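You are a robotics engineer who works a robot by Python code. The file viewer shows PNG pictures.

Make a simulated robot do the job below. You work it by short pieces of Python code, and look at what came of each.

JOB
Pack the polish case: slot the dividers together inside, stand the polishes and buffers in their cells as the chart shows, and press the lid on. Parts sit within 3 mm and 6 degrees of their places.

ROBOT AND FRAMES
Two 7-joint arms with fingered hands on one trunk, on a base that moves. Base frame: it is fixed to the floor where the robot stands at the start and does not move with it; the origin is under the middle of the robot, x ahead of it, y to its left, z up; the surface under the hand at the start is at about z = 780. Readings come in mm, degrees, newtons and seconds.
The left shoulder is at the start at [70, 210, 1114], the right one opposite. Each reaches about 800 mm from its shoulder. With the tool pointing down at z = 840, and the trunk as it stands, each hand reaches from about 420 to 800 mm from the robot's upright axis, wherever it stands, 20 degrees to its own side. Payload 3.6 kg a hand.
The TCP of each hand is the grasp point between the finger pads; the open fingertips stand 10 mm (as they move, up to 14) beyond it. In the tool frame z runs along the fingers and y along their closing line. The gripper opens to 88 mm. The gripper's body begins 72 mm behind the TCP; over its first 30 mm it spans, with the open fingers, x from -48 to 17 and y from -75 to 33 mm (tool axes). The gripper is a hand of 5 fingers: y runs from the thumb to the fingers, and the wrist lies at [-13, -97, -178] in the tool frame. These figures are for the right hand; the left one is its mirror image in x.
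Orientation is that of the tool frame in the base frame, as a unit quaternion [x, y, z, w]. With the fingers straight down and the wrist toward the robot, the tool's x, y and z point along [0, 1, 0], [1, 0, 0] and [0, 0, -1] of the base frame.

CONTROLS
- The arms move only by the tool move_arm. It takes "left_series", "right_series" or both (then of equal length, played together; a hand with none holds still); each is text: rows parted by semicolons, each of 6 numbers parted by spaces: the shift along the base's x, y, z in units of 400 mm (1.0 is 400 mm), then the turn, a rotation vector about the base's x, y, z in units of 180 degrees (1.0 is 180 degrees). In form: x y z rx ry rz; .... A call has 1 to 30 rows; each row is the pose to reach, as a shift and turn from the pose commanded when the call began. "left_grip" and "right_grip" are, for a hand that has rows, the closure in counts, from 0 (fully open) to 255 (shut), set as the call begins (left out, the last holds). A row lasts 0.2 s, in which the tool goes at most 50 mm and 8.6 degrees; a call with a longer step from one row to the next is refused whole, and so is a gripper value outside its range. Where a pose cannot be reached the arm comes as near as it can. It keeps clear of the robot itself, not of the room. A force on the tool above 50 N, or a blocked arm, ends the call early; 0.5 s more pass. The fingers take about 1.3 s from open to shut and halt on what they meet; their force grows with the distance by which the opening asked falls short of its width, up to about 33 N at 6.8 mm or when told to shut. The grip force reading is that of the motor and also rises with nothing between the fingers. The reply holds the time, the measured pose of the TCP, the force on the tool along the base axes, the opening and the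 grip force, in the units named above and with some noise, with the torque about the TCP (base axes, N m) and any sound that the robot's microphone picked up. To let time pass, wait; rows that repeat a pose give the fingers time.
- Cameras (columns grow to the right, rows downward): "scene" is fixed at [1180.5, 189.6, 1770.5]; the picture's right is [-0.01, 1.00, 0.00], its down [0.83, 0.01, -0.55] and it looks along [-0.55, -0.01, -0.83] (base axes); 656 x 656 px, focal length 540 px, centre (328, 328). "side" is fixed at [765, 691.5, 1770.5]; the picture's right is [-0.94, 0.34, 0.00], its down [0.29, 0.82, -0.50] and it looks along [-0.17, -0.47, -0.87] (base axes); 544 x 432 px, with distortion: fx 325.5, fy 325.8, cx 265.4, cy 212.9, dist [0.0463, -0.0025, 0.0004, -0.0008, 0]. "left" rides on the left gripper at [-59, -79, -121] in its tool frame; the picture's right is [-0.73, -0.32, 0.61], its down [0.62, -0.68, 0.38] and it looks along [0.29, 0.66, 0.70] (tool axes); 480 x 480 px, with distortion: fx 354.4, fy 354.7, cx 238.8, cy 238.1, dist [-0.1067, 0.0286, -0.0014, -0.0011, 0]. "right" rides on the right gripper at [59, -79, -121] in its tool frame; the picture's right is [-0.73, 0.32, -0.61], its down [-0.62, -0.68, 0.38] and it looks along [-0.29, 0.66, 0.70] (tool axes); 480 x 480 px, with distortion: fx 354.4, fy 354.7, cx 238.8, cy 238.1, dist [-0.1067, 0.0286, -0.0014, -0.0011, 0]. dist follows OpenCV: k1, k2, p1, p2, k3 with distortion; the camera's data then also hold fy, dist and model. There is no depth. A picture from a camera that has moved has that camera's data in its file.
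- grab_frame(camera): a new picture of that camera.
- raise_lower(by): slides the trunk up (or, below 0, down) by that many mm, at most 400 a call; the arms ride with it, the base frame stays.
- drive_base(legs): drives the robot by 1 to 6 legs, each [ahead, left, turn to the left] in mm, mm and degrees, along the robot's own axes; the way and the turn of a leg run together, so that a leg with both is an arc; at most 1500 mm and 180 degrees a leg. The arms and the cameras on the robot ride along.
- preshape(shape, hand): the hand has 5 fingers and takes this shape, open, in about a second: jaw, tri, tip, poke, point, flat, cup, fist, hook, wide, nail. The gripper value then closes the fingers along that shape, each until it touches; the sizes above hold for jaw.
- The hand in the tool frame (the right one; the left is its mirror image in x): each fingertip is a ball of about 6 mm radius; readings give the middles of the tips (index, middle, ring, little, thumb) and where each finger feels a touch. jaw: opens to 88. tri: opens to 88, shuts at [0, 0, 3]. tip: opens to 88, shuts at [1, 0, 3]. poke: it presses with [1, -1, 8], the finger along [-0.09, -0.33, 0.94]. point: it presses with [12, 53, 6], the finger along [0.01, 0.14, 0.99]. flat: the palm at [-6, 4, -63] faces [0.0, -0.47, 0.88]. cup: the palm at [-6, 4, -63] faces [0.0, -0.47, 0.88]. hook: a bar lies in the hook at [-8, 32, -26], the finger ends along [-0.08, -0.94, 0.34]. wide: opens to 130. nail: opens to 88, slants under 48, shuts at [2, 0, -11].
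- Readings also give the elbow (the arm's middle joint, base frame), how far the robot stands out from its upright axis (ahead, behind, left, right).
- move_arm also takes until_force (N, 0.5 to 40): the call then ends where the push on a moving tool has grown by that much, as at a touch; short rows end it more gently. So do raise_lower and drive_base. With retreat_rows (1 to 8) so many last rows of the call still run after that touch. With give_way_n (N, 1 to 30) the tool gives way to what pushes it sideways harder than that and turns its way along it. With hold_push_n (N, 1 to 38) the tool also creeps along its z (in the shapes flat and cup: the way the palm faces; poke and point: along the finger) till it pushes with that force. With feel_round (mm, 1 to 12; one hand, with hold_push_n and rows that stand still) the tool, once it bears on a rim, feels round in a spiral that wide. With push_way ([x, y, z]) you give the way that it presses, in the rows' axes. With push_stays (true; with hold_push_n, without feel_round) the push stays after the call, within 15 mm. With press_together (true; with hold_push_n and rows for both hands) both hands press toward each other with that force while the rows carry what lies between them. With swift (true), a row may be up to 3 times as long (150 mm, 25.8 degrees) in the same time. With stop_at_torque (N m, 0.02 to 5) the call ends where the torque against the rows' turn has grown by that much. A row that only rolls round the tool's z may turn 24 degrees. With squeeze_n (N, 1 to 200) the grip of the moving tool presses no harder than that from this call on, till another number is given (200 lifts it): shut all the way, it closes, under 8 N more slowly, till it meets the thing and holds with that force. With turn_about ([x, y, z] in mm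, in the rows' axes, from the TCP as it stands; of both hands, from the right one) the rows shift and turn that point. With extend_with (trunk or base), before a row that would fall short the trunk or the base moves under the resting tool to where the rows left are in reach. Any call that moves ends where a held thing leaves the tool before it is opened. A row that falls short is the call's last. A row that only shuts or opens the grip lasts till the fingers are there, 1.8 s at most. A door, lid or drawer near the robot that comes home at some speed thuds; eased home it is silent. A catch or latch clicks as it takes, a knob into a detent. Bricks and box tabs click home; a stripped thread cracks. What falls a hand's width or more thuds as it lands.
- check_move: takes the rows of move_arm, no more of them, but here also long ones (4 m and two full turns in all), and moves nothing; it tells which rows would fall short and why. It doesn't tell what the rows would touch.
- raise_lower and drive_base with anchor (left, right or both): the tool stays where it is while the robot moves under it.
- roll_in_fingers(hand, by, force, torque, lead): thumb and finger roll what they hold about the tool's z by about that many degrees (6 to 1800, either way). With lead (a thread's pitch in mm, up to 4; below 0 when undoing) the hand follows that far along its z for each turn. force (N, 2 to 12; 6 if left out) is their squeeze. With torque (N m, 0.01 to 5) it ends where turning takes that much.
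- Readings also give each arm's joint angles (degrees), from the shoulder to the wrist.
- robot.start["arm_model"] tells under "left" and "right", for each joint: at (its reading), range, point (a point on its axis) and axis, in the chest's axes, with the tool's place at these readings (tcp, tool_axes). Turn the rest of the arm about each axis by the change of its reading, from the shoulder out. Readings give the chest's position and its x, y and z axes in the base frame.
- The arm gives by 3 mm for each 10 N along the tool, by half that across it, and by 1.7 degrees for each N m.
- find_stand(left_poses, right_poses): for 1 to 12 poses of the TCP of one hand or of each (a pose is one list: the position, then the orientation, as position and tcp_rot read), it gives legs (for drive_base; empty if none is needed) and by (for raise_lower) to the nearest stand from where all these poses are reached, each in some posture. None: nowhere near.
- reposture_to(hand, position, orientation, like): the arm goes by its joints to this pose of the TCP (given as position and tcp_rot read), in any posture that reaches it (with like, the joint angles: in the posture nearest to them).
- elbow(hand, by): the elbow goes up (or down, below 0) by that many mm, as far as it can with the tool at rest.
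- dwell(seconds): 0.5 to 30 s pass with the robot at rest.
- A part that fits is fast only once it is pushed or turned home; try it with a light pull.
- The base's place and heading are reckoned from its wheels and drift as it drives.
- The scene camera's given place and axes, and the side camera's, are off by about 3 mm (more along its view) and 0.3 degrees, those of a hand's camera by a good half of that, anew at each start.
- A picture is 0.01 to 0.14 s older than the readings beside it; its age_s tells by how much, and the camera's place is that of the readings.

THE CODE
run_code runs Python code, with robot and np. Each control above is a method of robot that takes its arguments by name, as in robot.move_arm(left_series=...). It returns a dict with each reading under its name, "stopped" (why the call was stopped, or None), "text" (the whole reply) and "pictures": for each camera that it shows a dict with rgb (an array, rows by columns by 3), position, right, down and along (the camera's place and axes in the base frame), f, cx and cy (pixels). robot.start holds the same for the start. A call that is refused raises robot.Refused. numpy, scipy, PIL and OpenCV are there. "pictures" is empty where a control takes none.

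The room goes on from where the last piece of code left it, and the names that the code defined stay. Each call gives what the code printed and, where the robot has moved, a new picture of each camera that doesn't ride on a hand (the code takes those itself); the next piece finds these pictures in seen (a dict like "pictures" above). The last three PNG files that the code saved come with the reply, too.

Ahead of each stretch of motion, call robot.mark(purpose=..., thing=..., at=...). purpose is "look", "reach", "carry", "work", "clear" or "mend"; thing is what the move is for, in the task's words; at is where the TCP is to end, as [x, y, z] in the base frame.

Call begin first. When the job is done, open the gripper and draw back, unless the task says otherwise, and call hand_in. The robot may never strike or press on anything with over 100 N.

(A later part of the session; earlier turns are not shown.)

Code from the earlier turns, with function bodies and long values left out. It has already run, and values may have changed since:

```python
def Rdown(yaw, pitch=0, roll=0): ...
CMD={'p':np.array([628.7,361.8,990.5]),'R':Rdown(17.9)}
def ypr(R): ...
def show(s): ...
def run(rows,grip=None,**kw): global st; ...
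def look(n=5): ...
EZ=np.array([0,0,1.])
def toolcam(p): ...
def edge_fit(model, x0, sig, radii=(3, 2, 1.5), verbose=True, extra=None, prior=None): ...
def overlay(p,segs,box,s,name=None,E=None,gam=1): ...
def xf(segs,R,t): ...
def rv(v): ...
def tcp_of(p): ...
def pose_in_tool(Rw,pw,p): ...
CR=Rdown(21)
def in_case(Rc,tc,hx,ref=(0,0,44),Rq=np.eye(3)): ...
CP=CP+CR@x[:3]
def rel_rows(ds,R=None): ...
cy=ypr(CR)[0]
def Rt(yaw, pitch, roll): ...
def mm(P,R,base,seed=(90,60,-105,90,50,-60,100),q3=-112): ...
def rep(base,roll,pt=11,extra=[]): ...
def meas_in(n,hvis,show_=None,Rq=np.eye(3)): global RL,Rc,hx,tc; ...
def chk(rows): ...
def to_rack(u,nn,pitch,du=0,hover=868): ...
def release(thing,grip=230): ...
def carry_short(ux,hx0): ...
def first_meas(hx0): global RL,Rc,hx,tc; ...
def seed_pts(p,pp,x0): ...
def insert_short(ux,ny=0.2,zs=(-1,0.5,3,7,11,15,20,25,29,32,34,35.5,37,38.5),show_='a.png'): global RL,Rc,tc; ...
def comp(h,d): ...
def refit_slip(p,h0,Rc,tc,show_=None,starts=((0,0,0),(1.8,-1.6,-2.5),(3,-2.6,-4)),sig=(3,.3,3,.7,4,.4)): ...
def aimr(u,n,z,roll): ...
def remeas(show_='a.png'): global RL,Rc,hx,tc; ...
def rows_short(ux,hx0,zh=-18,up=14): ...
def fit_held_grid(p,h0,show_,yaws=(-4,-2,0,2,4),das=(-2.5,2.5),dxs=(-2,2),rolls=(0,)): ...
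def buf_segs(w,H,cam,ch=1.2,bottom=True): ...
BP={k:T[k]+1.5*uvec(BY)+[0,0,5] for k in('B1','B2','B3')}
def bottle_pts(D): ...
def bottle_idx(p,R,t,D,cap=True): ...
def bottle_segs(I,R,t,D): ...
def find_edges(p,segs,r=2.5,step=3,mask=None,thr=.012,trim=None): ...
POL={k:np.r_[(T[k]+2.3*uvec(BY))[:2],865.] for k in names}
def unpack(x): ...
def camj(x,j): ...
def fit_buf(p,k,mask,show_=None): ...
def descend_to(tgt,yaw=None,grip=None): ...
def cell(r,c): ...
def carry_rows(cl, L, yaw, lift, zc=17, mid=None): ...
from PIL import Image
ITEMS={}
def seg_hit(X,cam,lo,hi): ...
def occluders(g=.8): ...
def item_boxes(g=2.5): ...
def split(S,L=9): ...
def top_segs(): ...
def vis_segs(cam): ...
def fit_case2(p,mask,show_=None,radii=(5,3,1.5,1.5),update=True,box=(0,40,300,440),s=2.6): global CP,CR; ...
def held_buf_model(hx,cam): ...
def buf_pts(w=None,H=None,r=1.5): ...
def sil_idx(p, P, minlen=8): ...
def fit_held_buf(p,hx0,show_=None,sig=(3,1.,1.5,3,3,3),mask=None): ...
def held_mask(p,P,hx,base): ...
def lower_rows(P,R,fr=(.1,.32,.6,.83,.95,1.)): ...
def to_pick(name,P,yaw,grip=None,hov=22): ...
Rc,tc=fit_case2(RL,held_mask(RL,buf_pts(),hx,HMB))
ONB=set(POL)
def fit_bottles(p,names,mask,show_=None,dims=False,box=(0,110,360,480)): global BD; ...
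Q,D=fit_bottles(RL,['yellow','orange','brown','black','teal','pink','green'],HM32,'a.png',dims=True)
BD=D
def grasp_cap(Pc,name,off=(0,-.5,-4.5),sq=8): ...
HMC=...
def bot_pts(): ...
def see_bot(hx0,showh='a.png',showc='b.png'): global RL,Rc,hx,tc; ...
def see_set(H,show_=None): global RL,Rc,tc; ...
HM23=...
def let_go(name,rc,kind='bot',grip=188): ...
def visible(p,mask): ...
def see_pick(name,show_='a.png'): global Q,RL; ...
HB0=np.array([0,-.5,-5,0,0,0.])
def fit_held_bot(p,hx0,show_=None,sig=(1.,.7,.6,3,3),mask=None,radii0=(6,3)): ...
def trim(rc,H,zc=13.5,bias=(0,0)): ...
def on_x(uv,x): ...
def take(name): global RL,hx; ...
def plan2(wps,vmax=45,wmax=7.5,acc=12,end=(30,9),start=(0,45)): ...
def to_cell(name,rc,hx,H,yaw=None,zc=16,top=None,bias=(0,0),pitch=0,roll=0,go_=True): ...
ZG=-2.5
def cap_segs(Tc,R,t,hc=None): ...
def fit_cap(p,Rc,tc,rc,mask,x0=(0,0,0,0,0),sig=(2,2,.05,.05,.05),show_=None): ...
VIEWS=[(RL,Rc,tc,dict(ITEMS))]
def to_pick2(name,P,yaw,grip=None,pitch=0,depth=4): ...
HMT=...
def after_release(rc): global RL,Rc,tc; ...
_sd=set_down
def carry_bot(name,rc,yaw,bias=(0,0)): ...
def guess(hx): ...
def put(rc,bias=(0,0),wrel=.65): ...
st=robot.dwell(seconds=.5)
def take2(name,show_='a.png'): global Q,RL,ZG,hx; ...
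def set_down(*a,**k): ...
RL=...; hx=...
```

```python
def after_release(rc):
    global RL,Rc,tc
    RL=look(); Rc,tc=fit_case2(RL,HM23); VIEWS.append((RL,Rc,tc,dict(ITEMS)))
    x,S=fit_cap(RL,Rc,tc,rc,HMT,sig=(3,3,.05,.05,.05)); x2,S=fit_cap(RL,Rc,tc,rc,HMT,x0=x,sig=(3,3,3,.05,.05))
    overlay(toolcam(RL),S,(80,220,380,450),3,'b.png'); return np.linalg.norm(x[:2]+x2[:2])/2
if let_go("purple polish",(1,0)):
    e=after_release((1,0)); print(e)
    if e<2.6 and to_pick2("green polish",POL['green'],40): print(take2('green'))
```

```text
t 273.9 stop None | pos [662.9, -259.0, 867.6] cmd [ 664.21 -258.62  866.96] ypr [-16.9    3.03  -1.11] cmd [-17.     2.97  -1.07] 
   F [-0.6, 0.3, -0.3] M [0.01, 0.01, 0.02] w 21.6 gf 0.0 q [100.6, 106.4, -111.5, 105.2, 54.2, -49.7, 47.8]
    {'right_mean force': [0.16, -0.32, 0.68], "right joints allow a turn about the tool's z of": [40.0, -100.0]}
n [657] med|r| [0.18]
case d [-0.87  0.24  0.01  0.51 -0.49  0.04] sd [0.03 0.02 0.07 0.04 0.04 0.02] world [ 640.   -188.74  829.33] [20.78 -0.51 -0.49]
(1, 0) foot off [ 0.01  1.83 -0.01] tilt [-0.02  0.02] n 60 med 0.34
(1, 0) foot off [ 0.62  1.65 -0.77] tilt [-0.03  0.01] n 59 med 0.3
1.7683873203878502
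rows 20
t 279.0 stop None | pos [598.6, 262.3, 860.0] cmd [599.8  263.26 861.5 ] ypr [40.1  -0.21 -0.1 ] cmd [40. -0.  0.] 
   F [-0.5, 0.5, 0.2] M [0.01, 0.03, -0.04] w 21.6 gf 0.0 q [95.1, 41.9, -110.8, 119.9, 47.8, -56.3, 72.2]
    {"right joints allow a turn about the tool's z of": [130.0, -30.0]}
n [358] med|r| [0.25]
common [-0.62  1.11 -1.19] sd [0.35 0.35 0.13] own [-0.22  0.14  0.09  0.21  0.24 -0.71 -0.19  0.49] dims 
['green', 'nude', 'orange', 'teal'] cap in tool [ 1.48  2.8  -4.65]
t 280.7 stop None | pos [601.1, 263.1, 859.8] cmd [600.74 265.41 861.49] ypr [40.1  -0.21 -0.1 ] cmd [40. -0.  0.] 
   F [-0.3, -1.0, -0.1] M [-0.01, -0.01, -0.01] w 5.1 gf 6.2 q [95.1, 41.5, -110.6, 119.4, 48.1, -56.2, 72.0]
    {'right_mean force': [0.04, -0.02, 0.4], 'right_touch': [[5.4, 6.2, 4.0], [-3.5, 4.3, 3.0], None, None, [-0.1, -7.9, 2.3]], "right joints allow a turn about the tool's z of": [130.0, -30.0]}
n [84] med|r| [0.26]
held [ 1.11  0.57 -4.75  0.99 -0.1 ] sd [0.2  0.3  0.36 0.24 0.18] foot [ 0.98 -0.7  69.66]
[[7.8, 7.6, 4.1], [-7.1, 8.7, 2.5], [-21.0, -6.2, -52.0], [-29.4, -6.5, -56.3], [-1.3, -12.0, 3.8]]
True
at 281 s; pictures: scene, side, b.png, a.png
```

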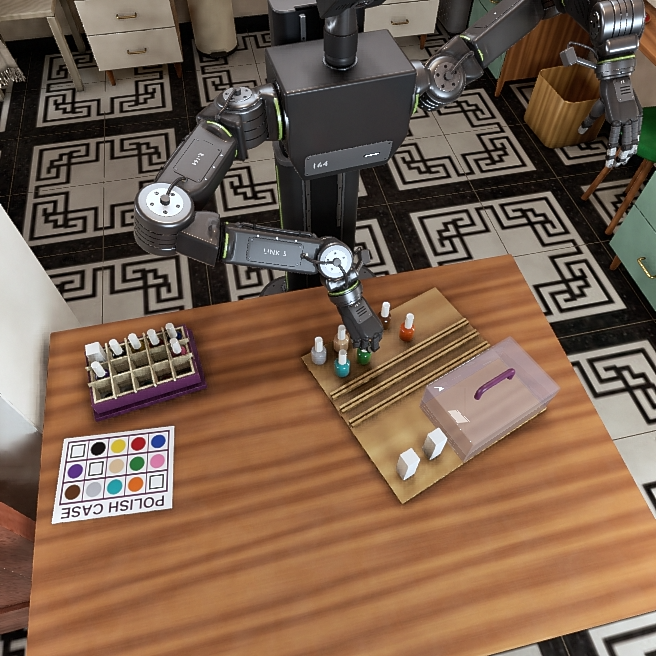

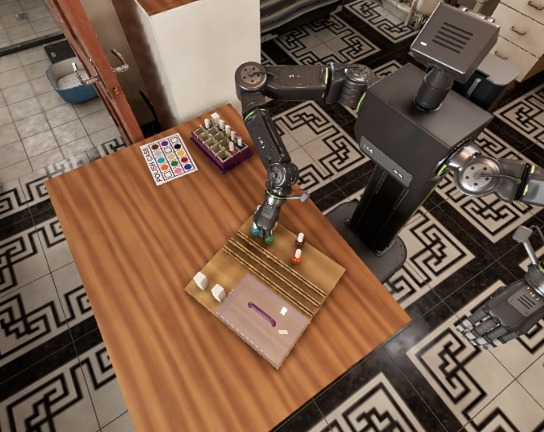

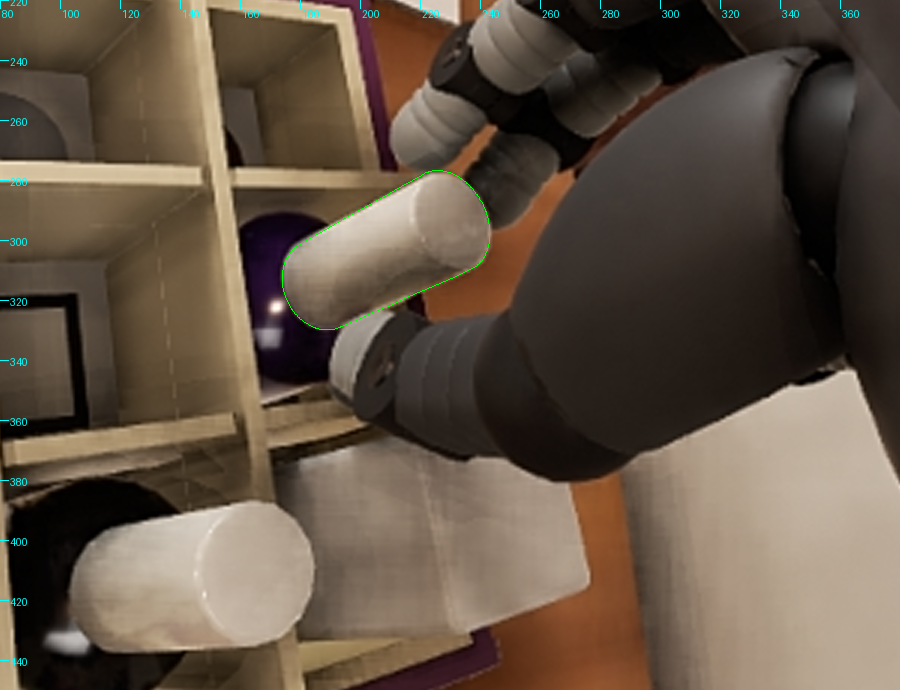

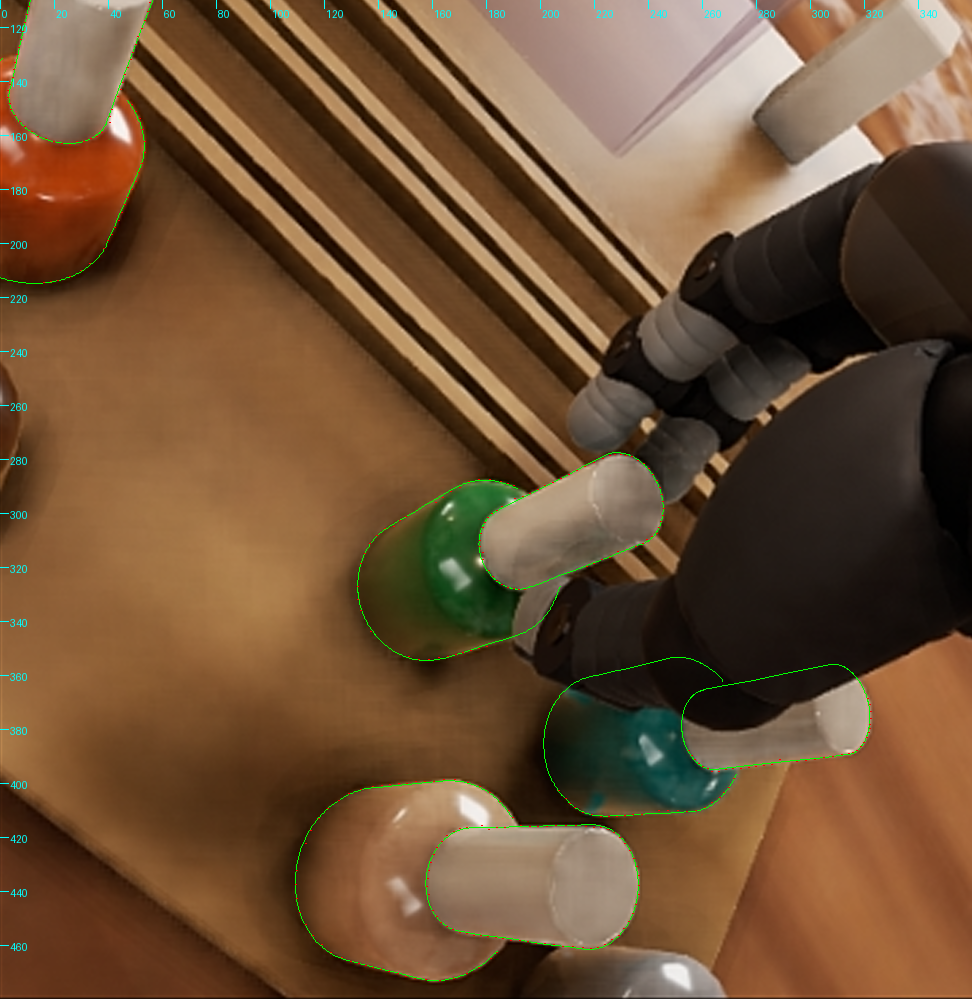

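```python
CMD['p']=CMD['p']+[-.3,-1.5,0]
carry_bot('green',(1,3),cy+24)
```

```text
rows 18
t 285.6 stop None | pos [627.2, -153.5, 914.3] cmd [ 625.94 -153.3   914.45] ypr [44.93  1.96  0.07] cmd [44.94  1.99  0.08] 
   F [0.3, -0.4, 0.5] M [0.0, 0.02, 0.01] w 5.1 gf 8.0 q [110.3, 107.6, -109.8, 106.5, 104.0, -57.3, -32.8]
    {'right_touch': [[6.5, 5.1, 4.1], [-4.2, 5.4, 4.5], None, None, [1.0, -8.4, 2.3]], "right joints allow a turn about the tool's z of": [80.0, -40.0]}
n [92] med|r| [0.24]
held [ 1.38  0.92 -4.65  1.78 -0.28] sd [0.2  0.3  0.37 0.19 0.15] foot [ 1.02 -1.39 69.73]
n [633] med|r| [0.24]
case d [ 1.43 -0.18  0.07  0.78  0.03 -0.13] sd [0.02 0.04 0.09 0.08 0.04 0.02] world [ 639.33 -187.46  829.27] [20.91 -0.78  0.03]
part in case [ 37.53   1.52 -15.38] rot [ -0.79  -0.35 -23.98]
[38.  0.]
at 286 s; pictures: scene, side, a.png, b.png
```

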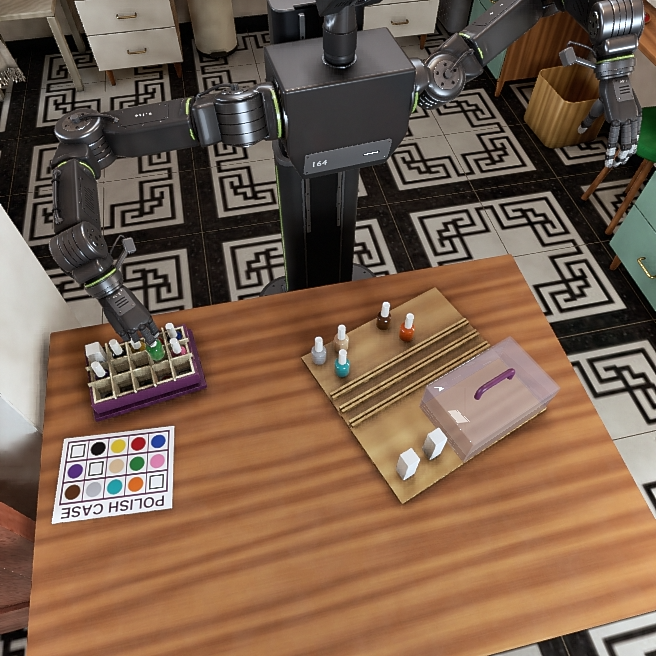

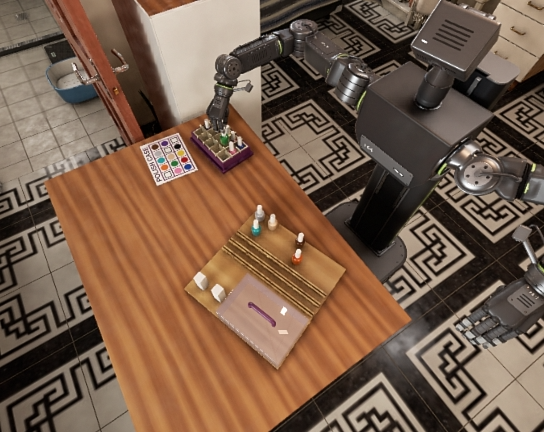

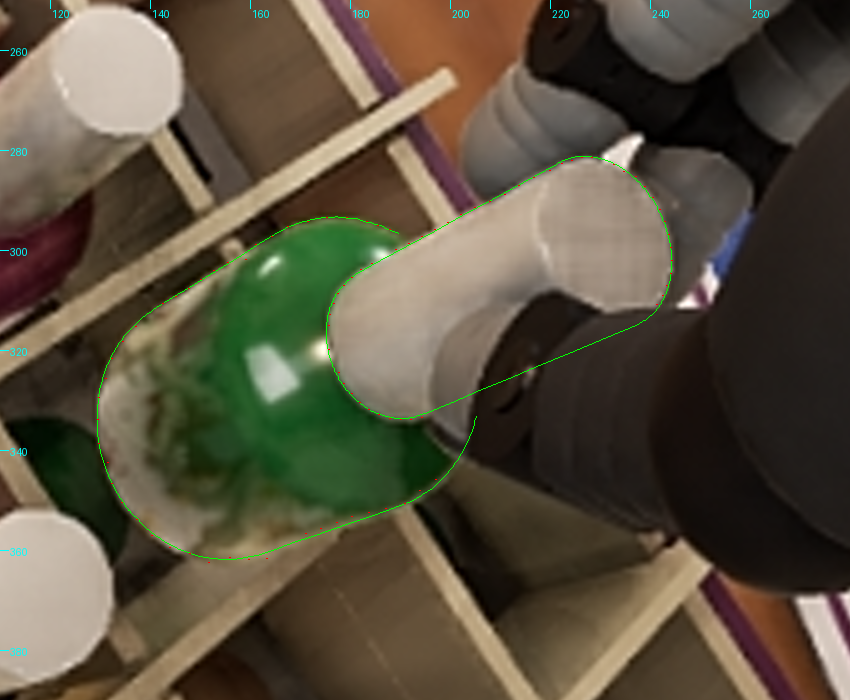

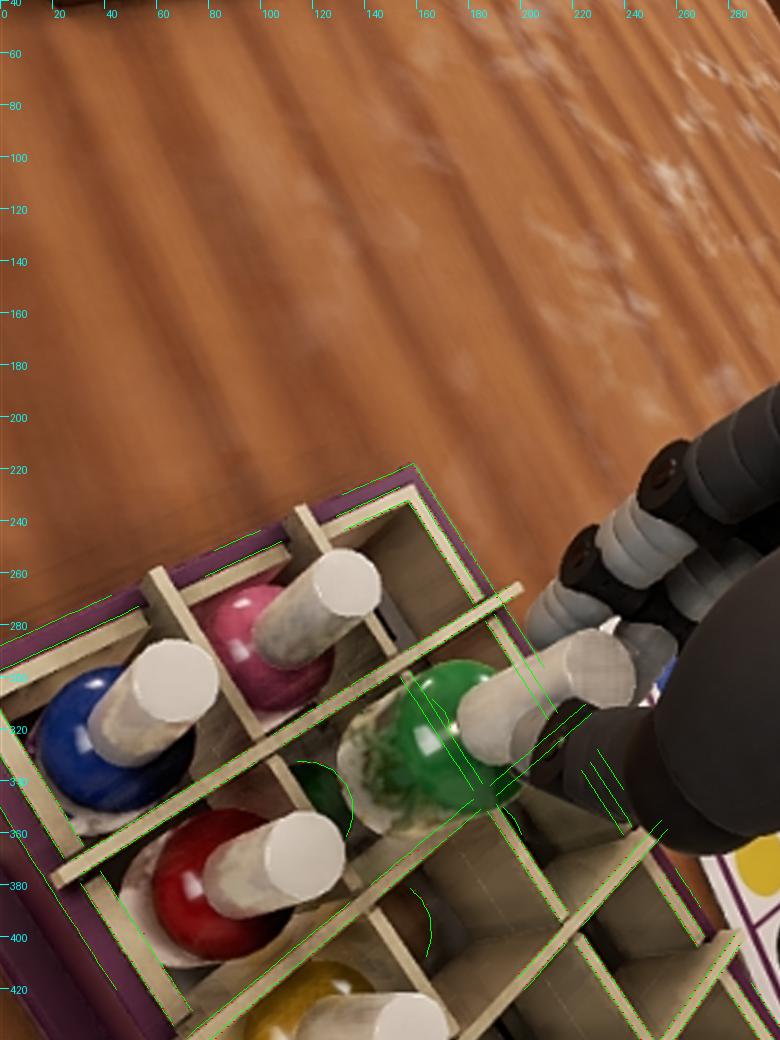

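```python
def fit_case2(p,mask,show_=None,radii=(5,3,1.5,1.5),update=True,box=(0,40,300,440),s=2.6):
    global CP,CR
    Tc=toolcam(p); Tc['fine']=1; Ra,ta=pose_in_tool(CR,CP,p); S=vis_segs(Ra.T@(Tc['position']-ta))
    m=lambda x:[(Tc,xf(S,Ra@rv(x[3:6]),ta+Ra@x[:3]),mask)]
    x,sd,Es=edge_fit(m,np.zeros(6),[3]*3+[.05,.05,.5],radii)
    if show_: overlay(Tc,m(x)[0][1],box,s,show_,Es[0])
    Rc,tc=Ra@rv(x[3:]),ta+Ra@x[:3]; t,R=tcp_of(p)
    print('case d',x,'world',t+R@tc,ypr(R@Rc))
    if update: CP=t+R@tc; CR=Rdown(ypr(R@Rc)[0])
    return Rc,tc
B,C=bottle_pts(BD); mk=held_mask(RL,C,hx,held_mask(RL,B,hx,HMC))
Rc,tc=fit_case2(RL,mk); in_case(Rc,tc,hx,ref=(0,0,BD['H'])); VIEWS[-1]=(RL,Rc,tc,dict(ITEMS))
put((1,3),bias=(0,-.1))
```

```text
n [625] med|r| [0.28]
case d [-0.04  0.23  0.62  0.14 -0.04  0.02] world [ 639.56 -187.41  828.65] [20.89 -0.14 -0.04]
part in case [ 37.55   1.45 -16.02] rot [ -0.17  -0.15 -24.  ]
rel-abs [ 1.08 -0.85  0.1 ]
expected now at entry [-0.41 -0.23]
t 289.4 stop stopped in row 15 (right hand): the force on the tool changed by as much as was asked; the commanded pose now lies on the row's line, as far along as the tool got | pos [626.2, -153.5, 866.1] cmd [ 626.2 -153.5  866.1] ypr [44.93  1.85  0.02] cmd [44.93  1.85  0.02] 
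   F [-0.5, 0.4, 1.6] M [0.01, 0.04, 0.0] w 4.6 gf 7.9 q [107.1, 106.8, -116.5, 105.3, 104.9, -48.2, -36.9]
    {'right_touch': [[6.5, 5.7, 4.4], [-3.6, 4.8, 4.3], None, None, [0.4, -8.2, 2.5]], "right joints allow a turn about the tool's z of": [90.0, -60.0], 'stopped in row 15 (right hand)': "the force on the tool changed by as much as was asked; the commanded pose now lies on the row's line, as far along as the tool got"}
went down 48.35088375276837 of 50.75469016737463
n [597] med|r| [0.21]
case d [ 0.15 -0.03 -0.65  0.11 -0.07 -0.05] world [ 639.48 -187.28  829.3 ] [20.95 -0.11 -0.07]
part in case [38.97 -0.35 32.61] rot [ -0.19  -0.29 -24.02]
(1, 3) foot off [ 2.04 -0.07 -0.  ] tilt [0.67 0.84] n 47 med 0.23
(1, 3) foot off [ 2.01 -0.33 -1.13] tilt [-0.02  0.71] n 47 med 0.24
True
at 289 s; pictures: scene, side, a.png
```

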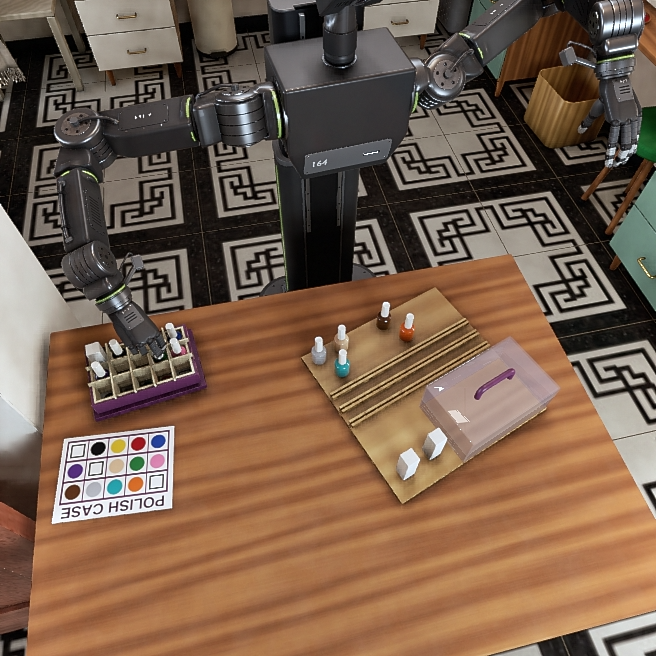

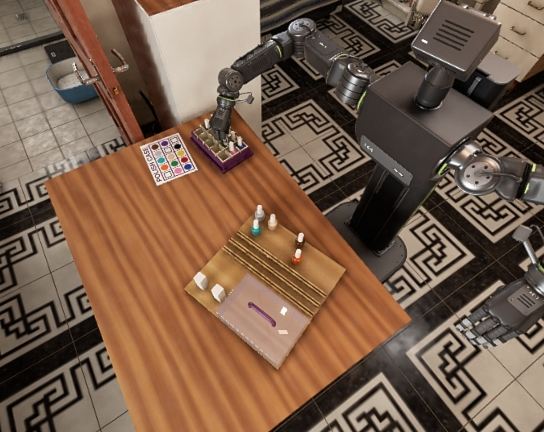

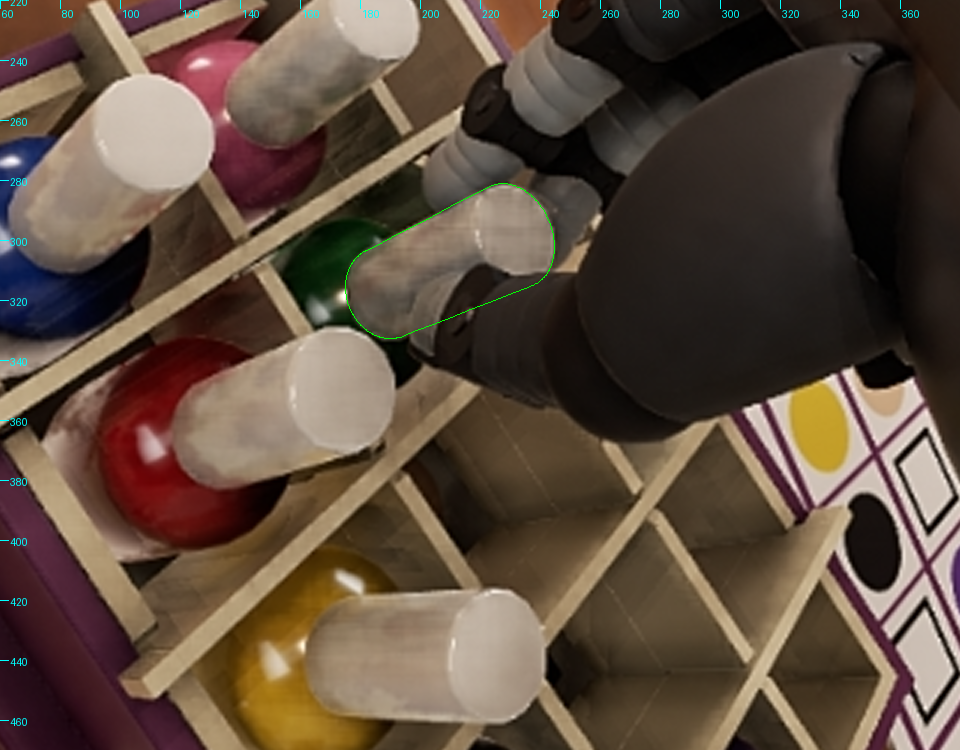

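```python
if let_go("green polish",(1,3)):
    e=after_release((1,3)); print(e)
    if e<2.6 and to_pick2("nude polish",POL['nude'],44): print(take2('nude'))
```

```text
t 291.1 stop None | pos [624.5, -153.1, 864.8] cmd [ 624.63 -153.9   865.6 ] ypr [44.93  1.85  0.02] cmd [44.94  1.86  0.26] 
   F [-0.4, -0.5, -0.7] M [0.01, 0.05, -0.01] w 22.9 gf 0.0 q [107.1, 107.0, -116.5, 105.2, 105.0, -48.2, -37.1]
    {'right_mean force': [-0.07, 0.11, 0.65], "right joints allow a turn about the tool's z of": [90.0, -60.0]}
n [605] med|r| [0.22]
case d [-0.56  0.43  0.7   0.1  -0.04 -0.03] world [ 640.08 -187.65  828.6 ] [20.98 -0.1  -0.04]
(1, 3) foot off [ 1.05  0.4  -0.01] tilt [0.01 0.02] n 56 med 0.42
(1, 3) foot off [ 1.2  -0.9  -1.57] tilt [-0.    0.01] n 55 med 0.27
1.150063463029746
rows 17
t 295.4 stop None | pos [572.8, 214.7, 860.0] cmd [571.05 215.27 861.5 ] ypr [44.2  -0.15  0.06] cmd [44. -0.  0.] 
   F [-0.4, 0.2, -0.7] M [-0.02, -0.02, 0.02] w 22.9 gf 0.2 q [94.1, 52.4, -111.0, 129.1, 45.8, -55.0, 66.6]
    {"right joints allow a turn about the tool's z of": [130.0, -30.0]}
n [367] med|r| [0.25]
common [ 0.72  1.07 -1.49] sd [0.35 0.35 0.13] own [ 0.31 -0.51 -0.28  0.37  0.13 -0.38 -0.07  0.65] dims 
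['brown', 'nude', 'orange', 'silver'] cap in tool [ 1.42 -0.89 -4.36]
t 297.1 stop None | pos [571.9, 215.6, 860.1] cmd [570.01 215.65 861.5 ] ypr [44.2  -0.15  0.06] cmd [44. -0.  0.] 
   F [-0.6, 0.0, 0.1] M [-0.03, -0.02, 0.05] w 10.0 gf 7.9 q [93.9, 52.4, -111.0, 129.3, 45.5, -55.1, 66.8]
    {'right_mean force': [-0.02, 0.28, 0.07], 'right_touch': [[5.0, 8.0, 2.5], [-4.0, 5.8, 3.8], None, None, [1.3, -5.5, 2.9]], "right joints allow a turn about the tool's z of": [130.0, -30.0]}
n [96] med|r| [0.25]
held [ 2.04  2.42 -6.25  1.99 -0.82] sd [0.19 0.28 0.34 0.18 0.14] foot [ 0.97 -0.16 68.11]
[[7.1, 12.1, 2.9], [-7.5, 10.0, 2.9], [-21.1, -5.8, -49.9], [-30.3, -7.2, -54.6], [0.5, -10.1, 1.5]]
True
at 297 s; pictures: scene, side, b.png, a.png
```

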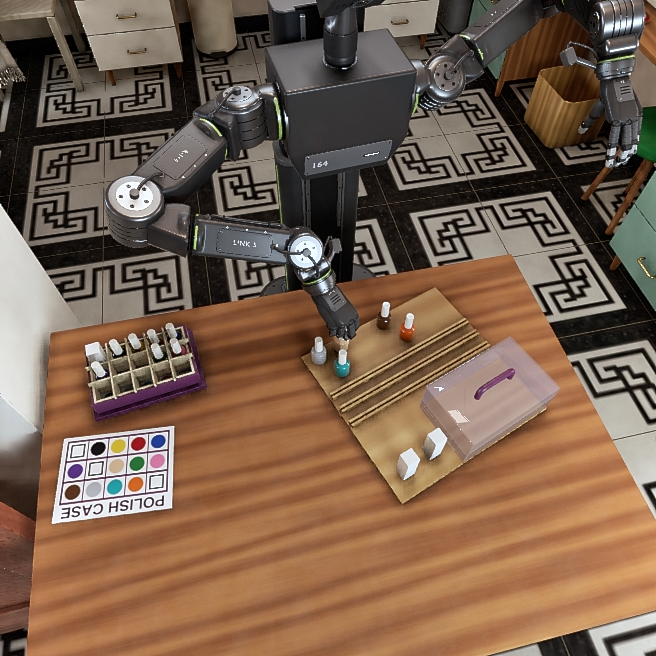

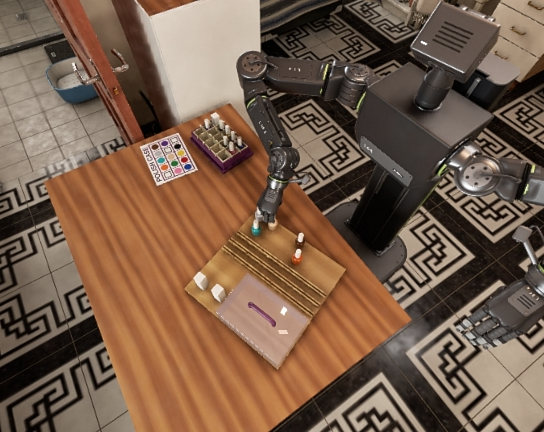

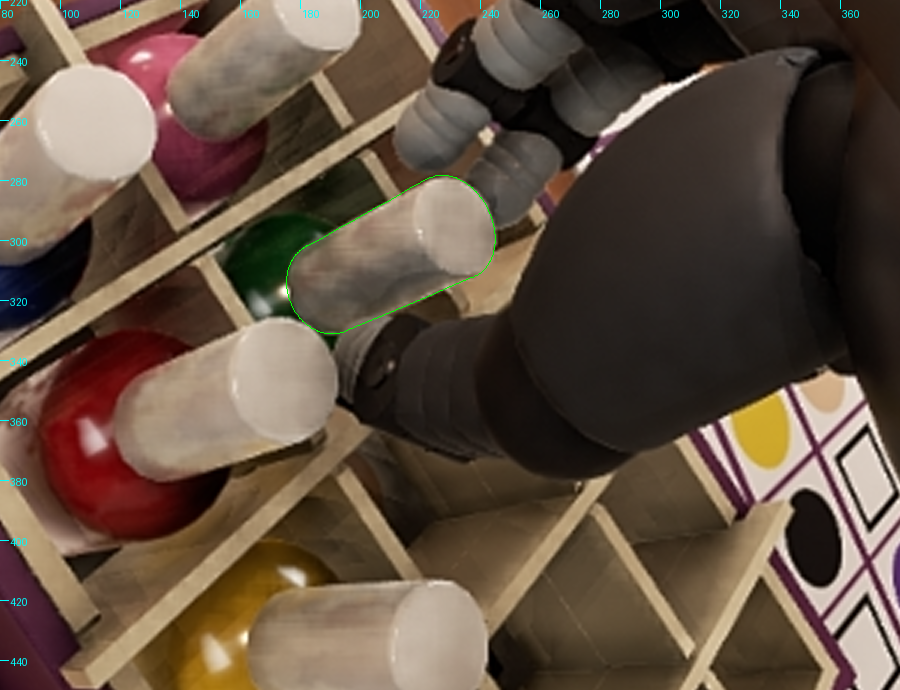

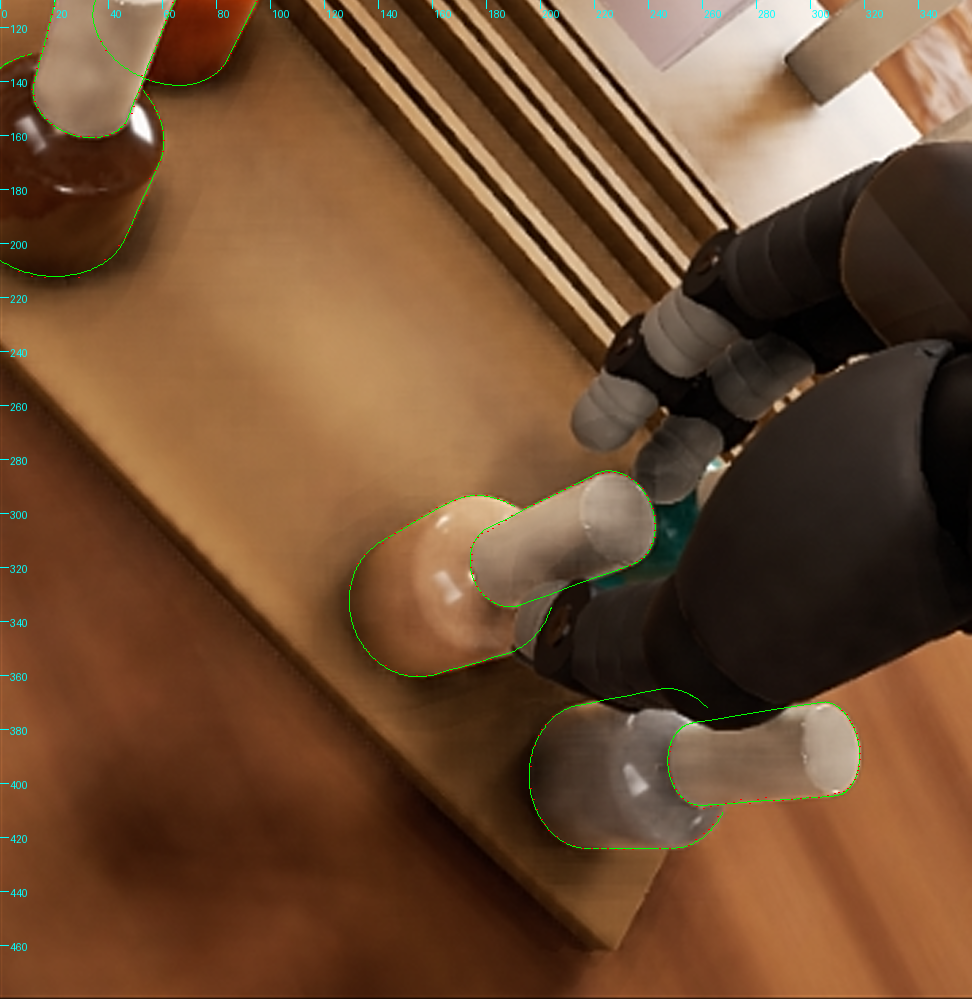

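```python
carry_bot('nude',(1,2),cy+24)
```

```text
rows 18
t 301.8 stop None | pos [639.4, -190.7, 912.3] cmd [ 638.87 -190.63  912.85] ypr [45.06  2.52  0.8 ] cmd [44.94  2.49  0.66] 
   F [0.3, -0.7, -1.0] M [-0.02, 0.0, -0.04] w 10.1 gf 7.9 q [108.3, 106.2, -108.2, 97.1, 110.9, -59.1, -42.5]
    {'right_touch': [[5.4, 7.9, 3.2], [-4.6, 5.9, 2.8], None, None, [1.5, -6.0, 2.5]], "right joints allow a turn about the tool's z of": [90.0, -40.0]}
n [99] med|r| [0.24]
held [ 1.99  2.36 -6.06  1.87 -0.66] sd [0.19 0.29 0.36 0.18 0.13] foot [ 1.12 -0.08 68.31]
n [547] med|r| [0.22]
case d [-0.02 -0.74 -1.    0.04 -0.07  0.03] world [ 639.4  -187.94  829.6 ] [20.95 -0.04 -0.07]
part in case [ -0.36   0.74 -15.92] rot [ -0.69   0.2  -24.3 ]
[0. 0.]
at 302 s; pictures: scene, side, a.png, b.png
```

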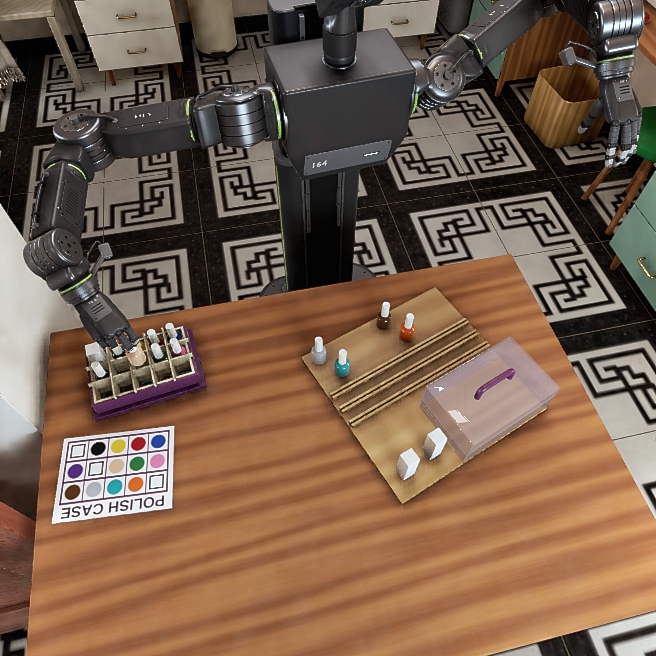

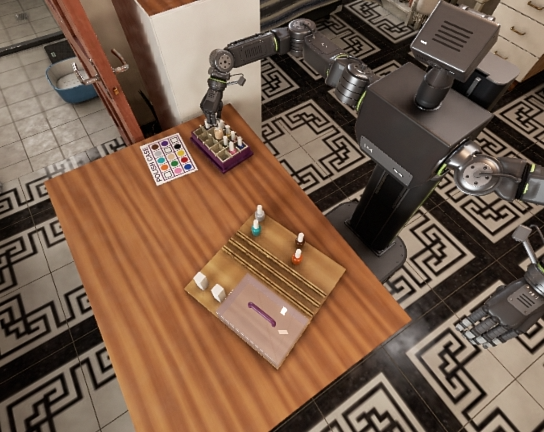

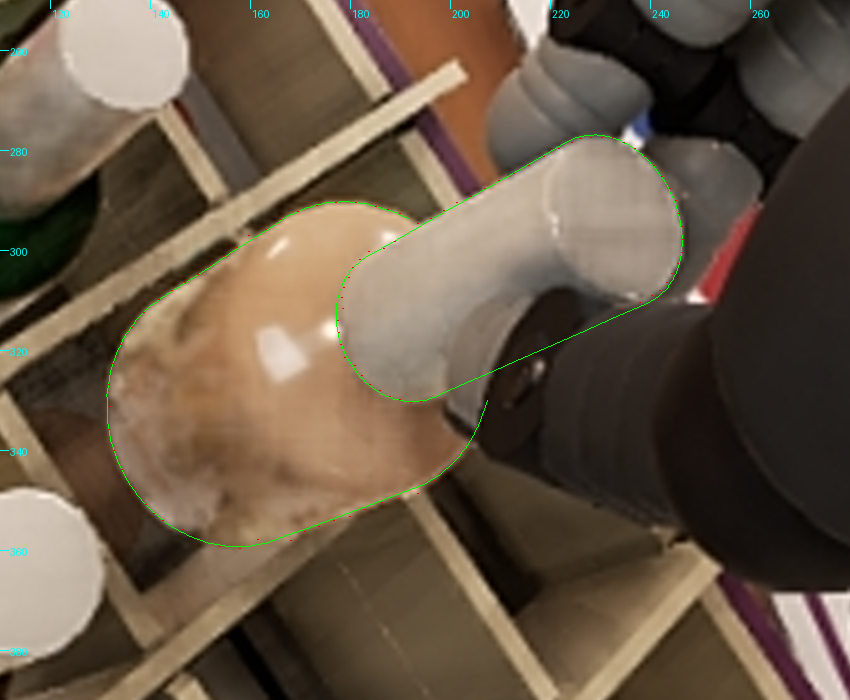

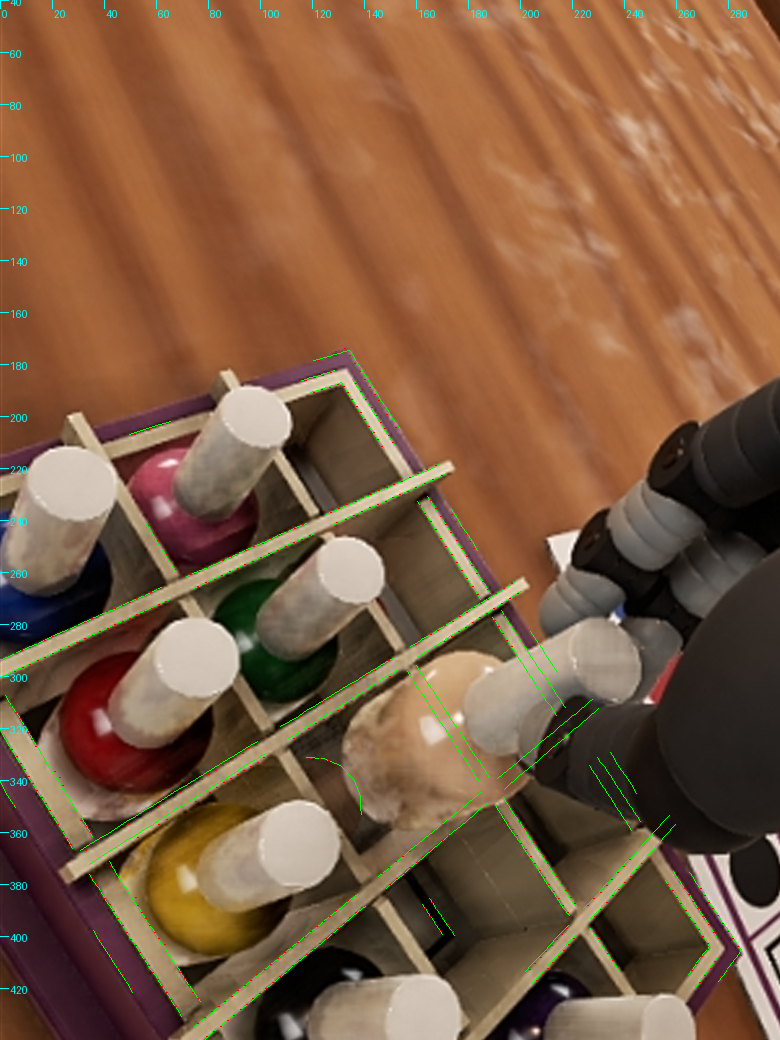

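```python
put((1,2),bias=(-.6,0))
```

```text
rel-abs [0.95 0.08 0.1 ]
expected now at entry [-1.   -0.36]
t 305.4 stop stopped in row 15 (right hand): the force on the tool changed by as much as was asked; the commanded pose now lies on the row's line, as far along as the tool got | pos [639.9, -189.0, 864.2] cmd [ 639.9 -189.   864.2] ypr [44.96  1.84  0.64] cmd [44.96  1.84  0.64] 
   F [-0.6, 0.5, 2.5] M [0.03, 0.0, -0.01] w 9.3 gf 7.8 q [111.4, 105.2, -120.0, 95.4, 111.5, -51.7, -46.5]
    {'right_touch': [[5.4, 8.4, 2.9], [-5.5, 5.9, 4.0], None, None, [-0.4, -5.8, 1.5]], "right joints allow a turn about the tool's z of": [100.0, -50.0], 'stopped in row 15 (right hand)': "the force on the tool changed by as much as was asked; the commanded pose now lies on the row's line, as far along as the tool got"}
went down 48.645022915923846 of 50.61455336345807
n [463] med|r| [0.13]
case d [ 0.92  0.13  0.07 -0.02  0.    0.07] world [ 639.19 -187.03  829.52] [20.88  0.02  0.  ]
part in case [ 0.58  0.55 31.79] rot [  0.08  -0.   -24.27]
(1, 2) foot off [ 1.68  0.29 -0.  ] tilt [2.47 1.29] n 56 med 0.31
(1, 2) foot off [ 0.99 -0.69 -2.51] tilt [1.21 0.43] n 54 med 0.31
True
at 305 s; pictures: scene, side, a.png
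```

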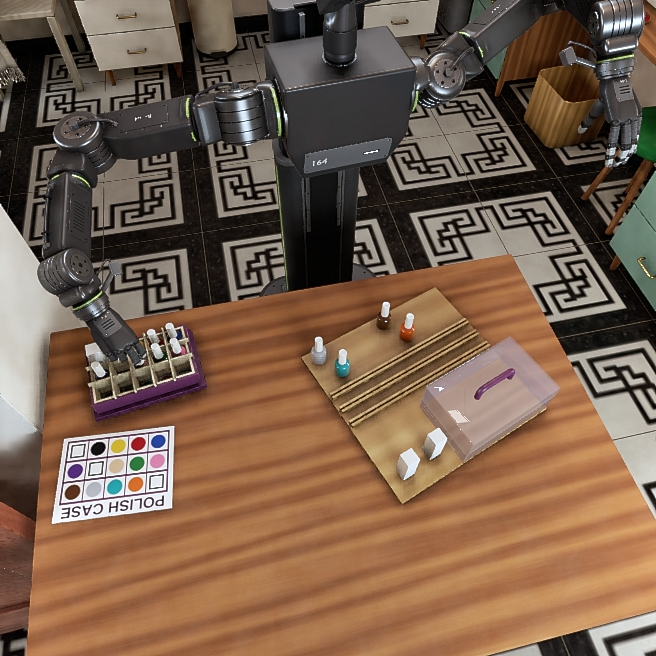

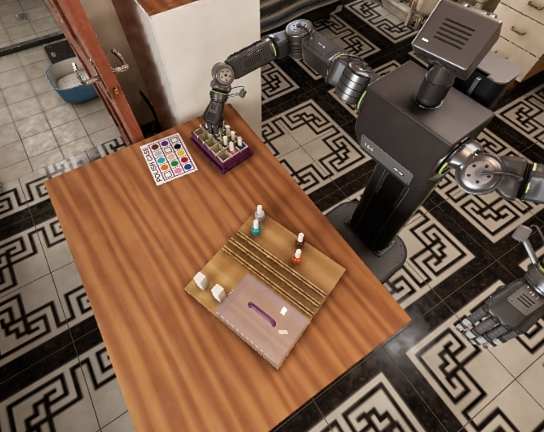

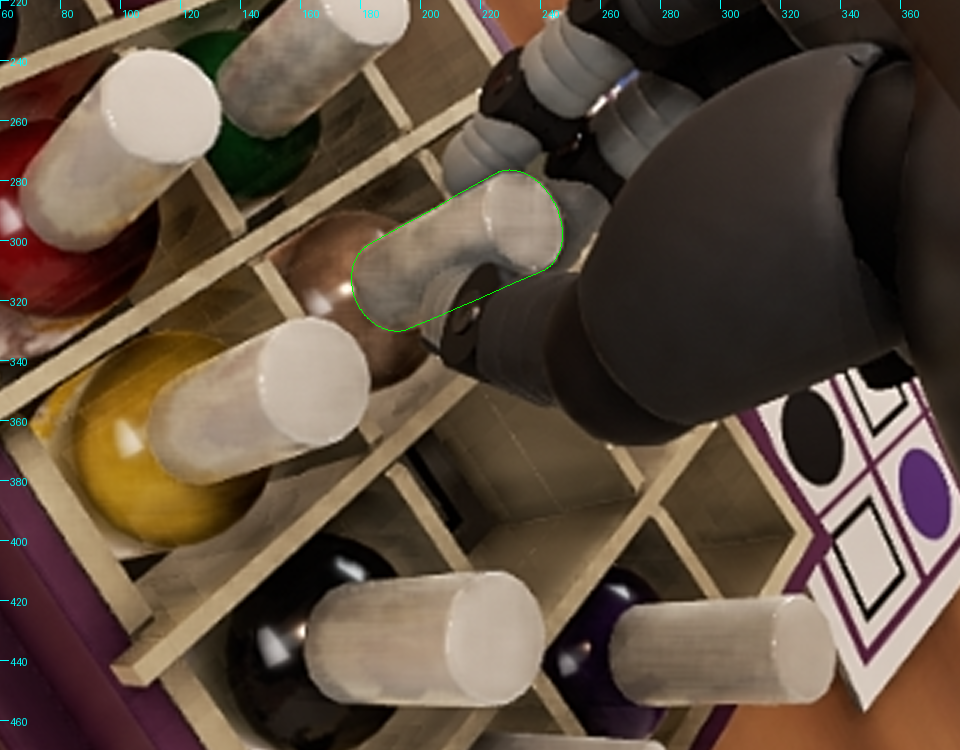

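```python
def to_hover(name,P,yaw,grip=None,hov=20,pitch=0,dx=25):
    p0=CMD['p'].copy(); G=P+EZ*hov; y0=ypr(CMD['R'])[0]; R_=Rdown(yaw,pitch)
    w=[(p0+EZ*34,CMD['R'],14),(np.array([max(676,.5*(p0[0]+G[0])+dx),.5*(p0[1]+G[1])+30,915.]),Rdown(.5*(y0+yaw)),200),(G+EZ*16,R_,14),(G,R_)]
    rows=plan2(w,end=(16,9),start=(14,14)); print('rows',len(rows))
    if chk(rows):
        robot.mark(purpose="reach",thing=name,at=list(P-EZ*2)); run(rows,grip=grip); return True
if let_go("nude polish",(1,2)):
    e=after_release((1,2)); print(e)
    if e<2.6 and to_hover("buffer",BP['B2'],32,grip=142,dx=-10):
        RL=look(); Image.fromarray(RL['rgb']).resize((960,960),Image.BICUBIC).save('a.png')
```

```text
t 307.1 stop None | pos [640.1, -189.3, 864.3] cmd [ 638.62 -190.97  863.7 ] ypr [44.96  1.84  0.64] cmd [44.95  1.78  0.6 ] 
   F [0.6, 0.8, -0.4] M [-0.03, 0.01, -0.01] w 24.0 gf 0.1 q [111.4, 105.2, -120.0, 95.3, 111.6, -51.7, -46.6]
    {'right_mean force': [-0.32, -0.11, 0.5], "right joints allow a turn about the tool's z of": [100.0, -50.0]}
n [468] med|r| [0.15]
case d [ 0.47 -0.76 -0.09 -0.04 -0.   -0.06] world [ 638.32 -186.86  829.61] [20.95  0.04 -0.  ]
(1, 2) foot off [ 1.06  0.81 -0.01] tilt [0.01 0.02] n 59 med 0.32
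(1, 2) foot off [ 1.18 -0.31 -1.29] tilt [-0.    0.01] n 61 med 0.35
1.1472696339003683
rows 20
t 312.4 stop None | pos [840.8, 335.5, 885.0] cmd [840.68 335.09 885.18] ypr [32.    0.04  0.16] cmd [32.  0. -0.] 
   F [-0.6, -0.2, 0.1] M [-0.02, -0.04, 0.0] w 38.7 gf 0.1 q [89.1, 7.4, -104.6, 34.1, 91.9, -45.0, 16.4]
    {"right joints allow a turn about the tool's z of": [40.0, -10.0]}
at 312 s; pictures: scene, side, b.png, a.png
```

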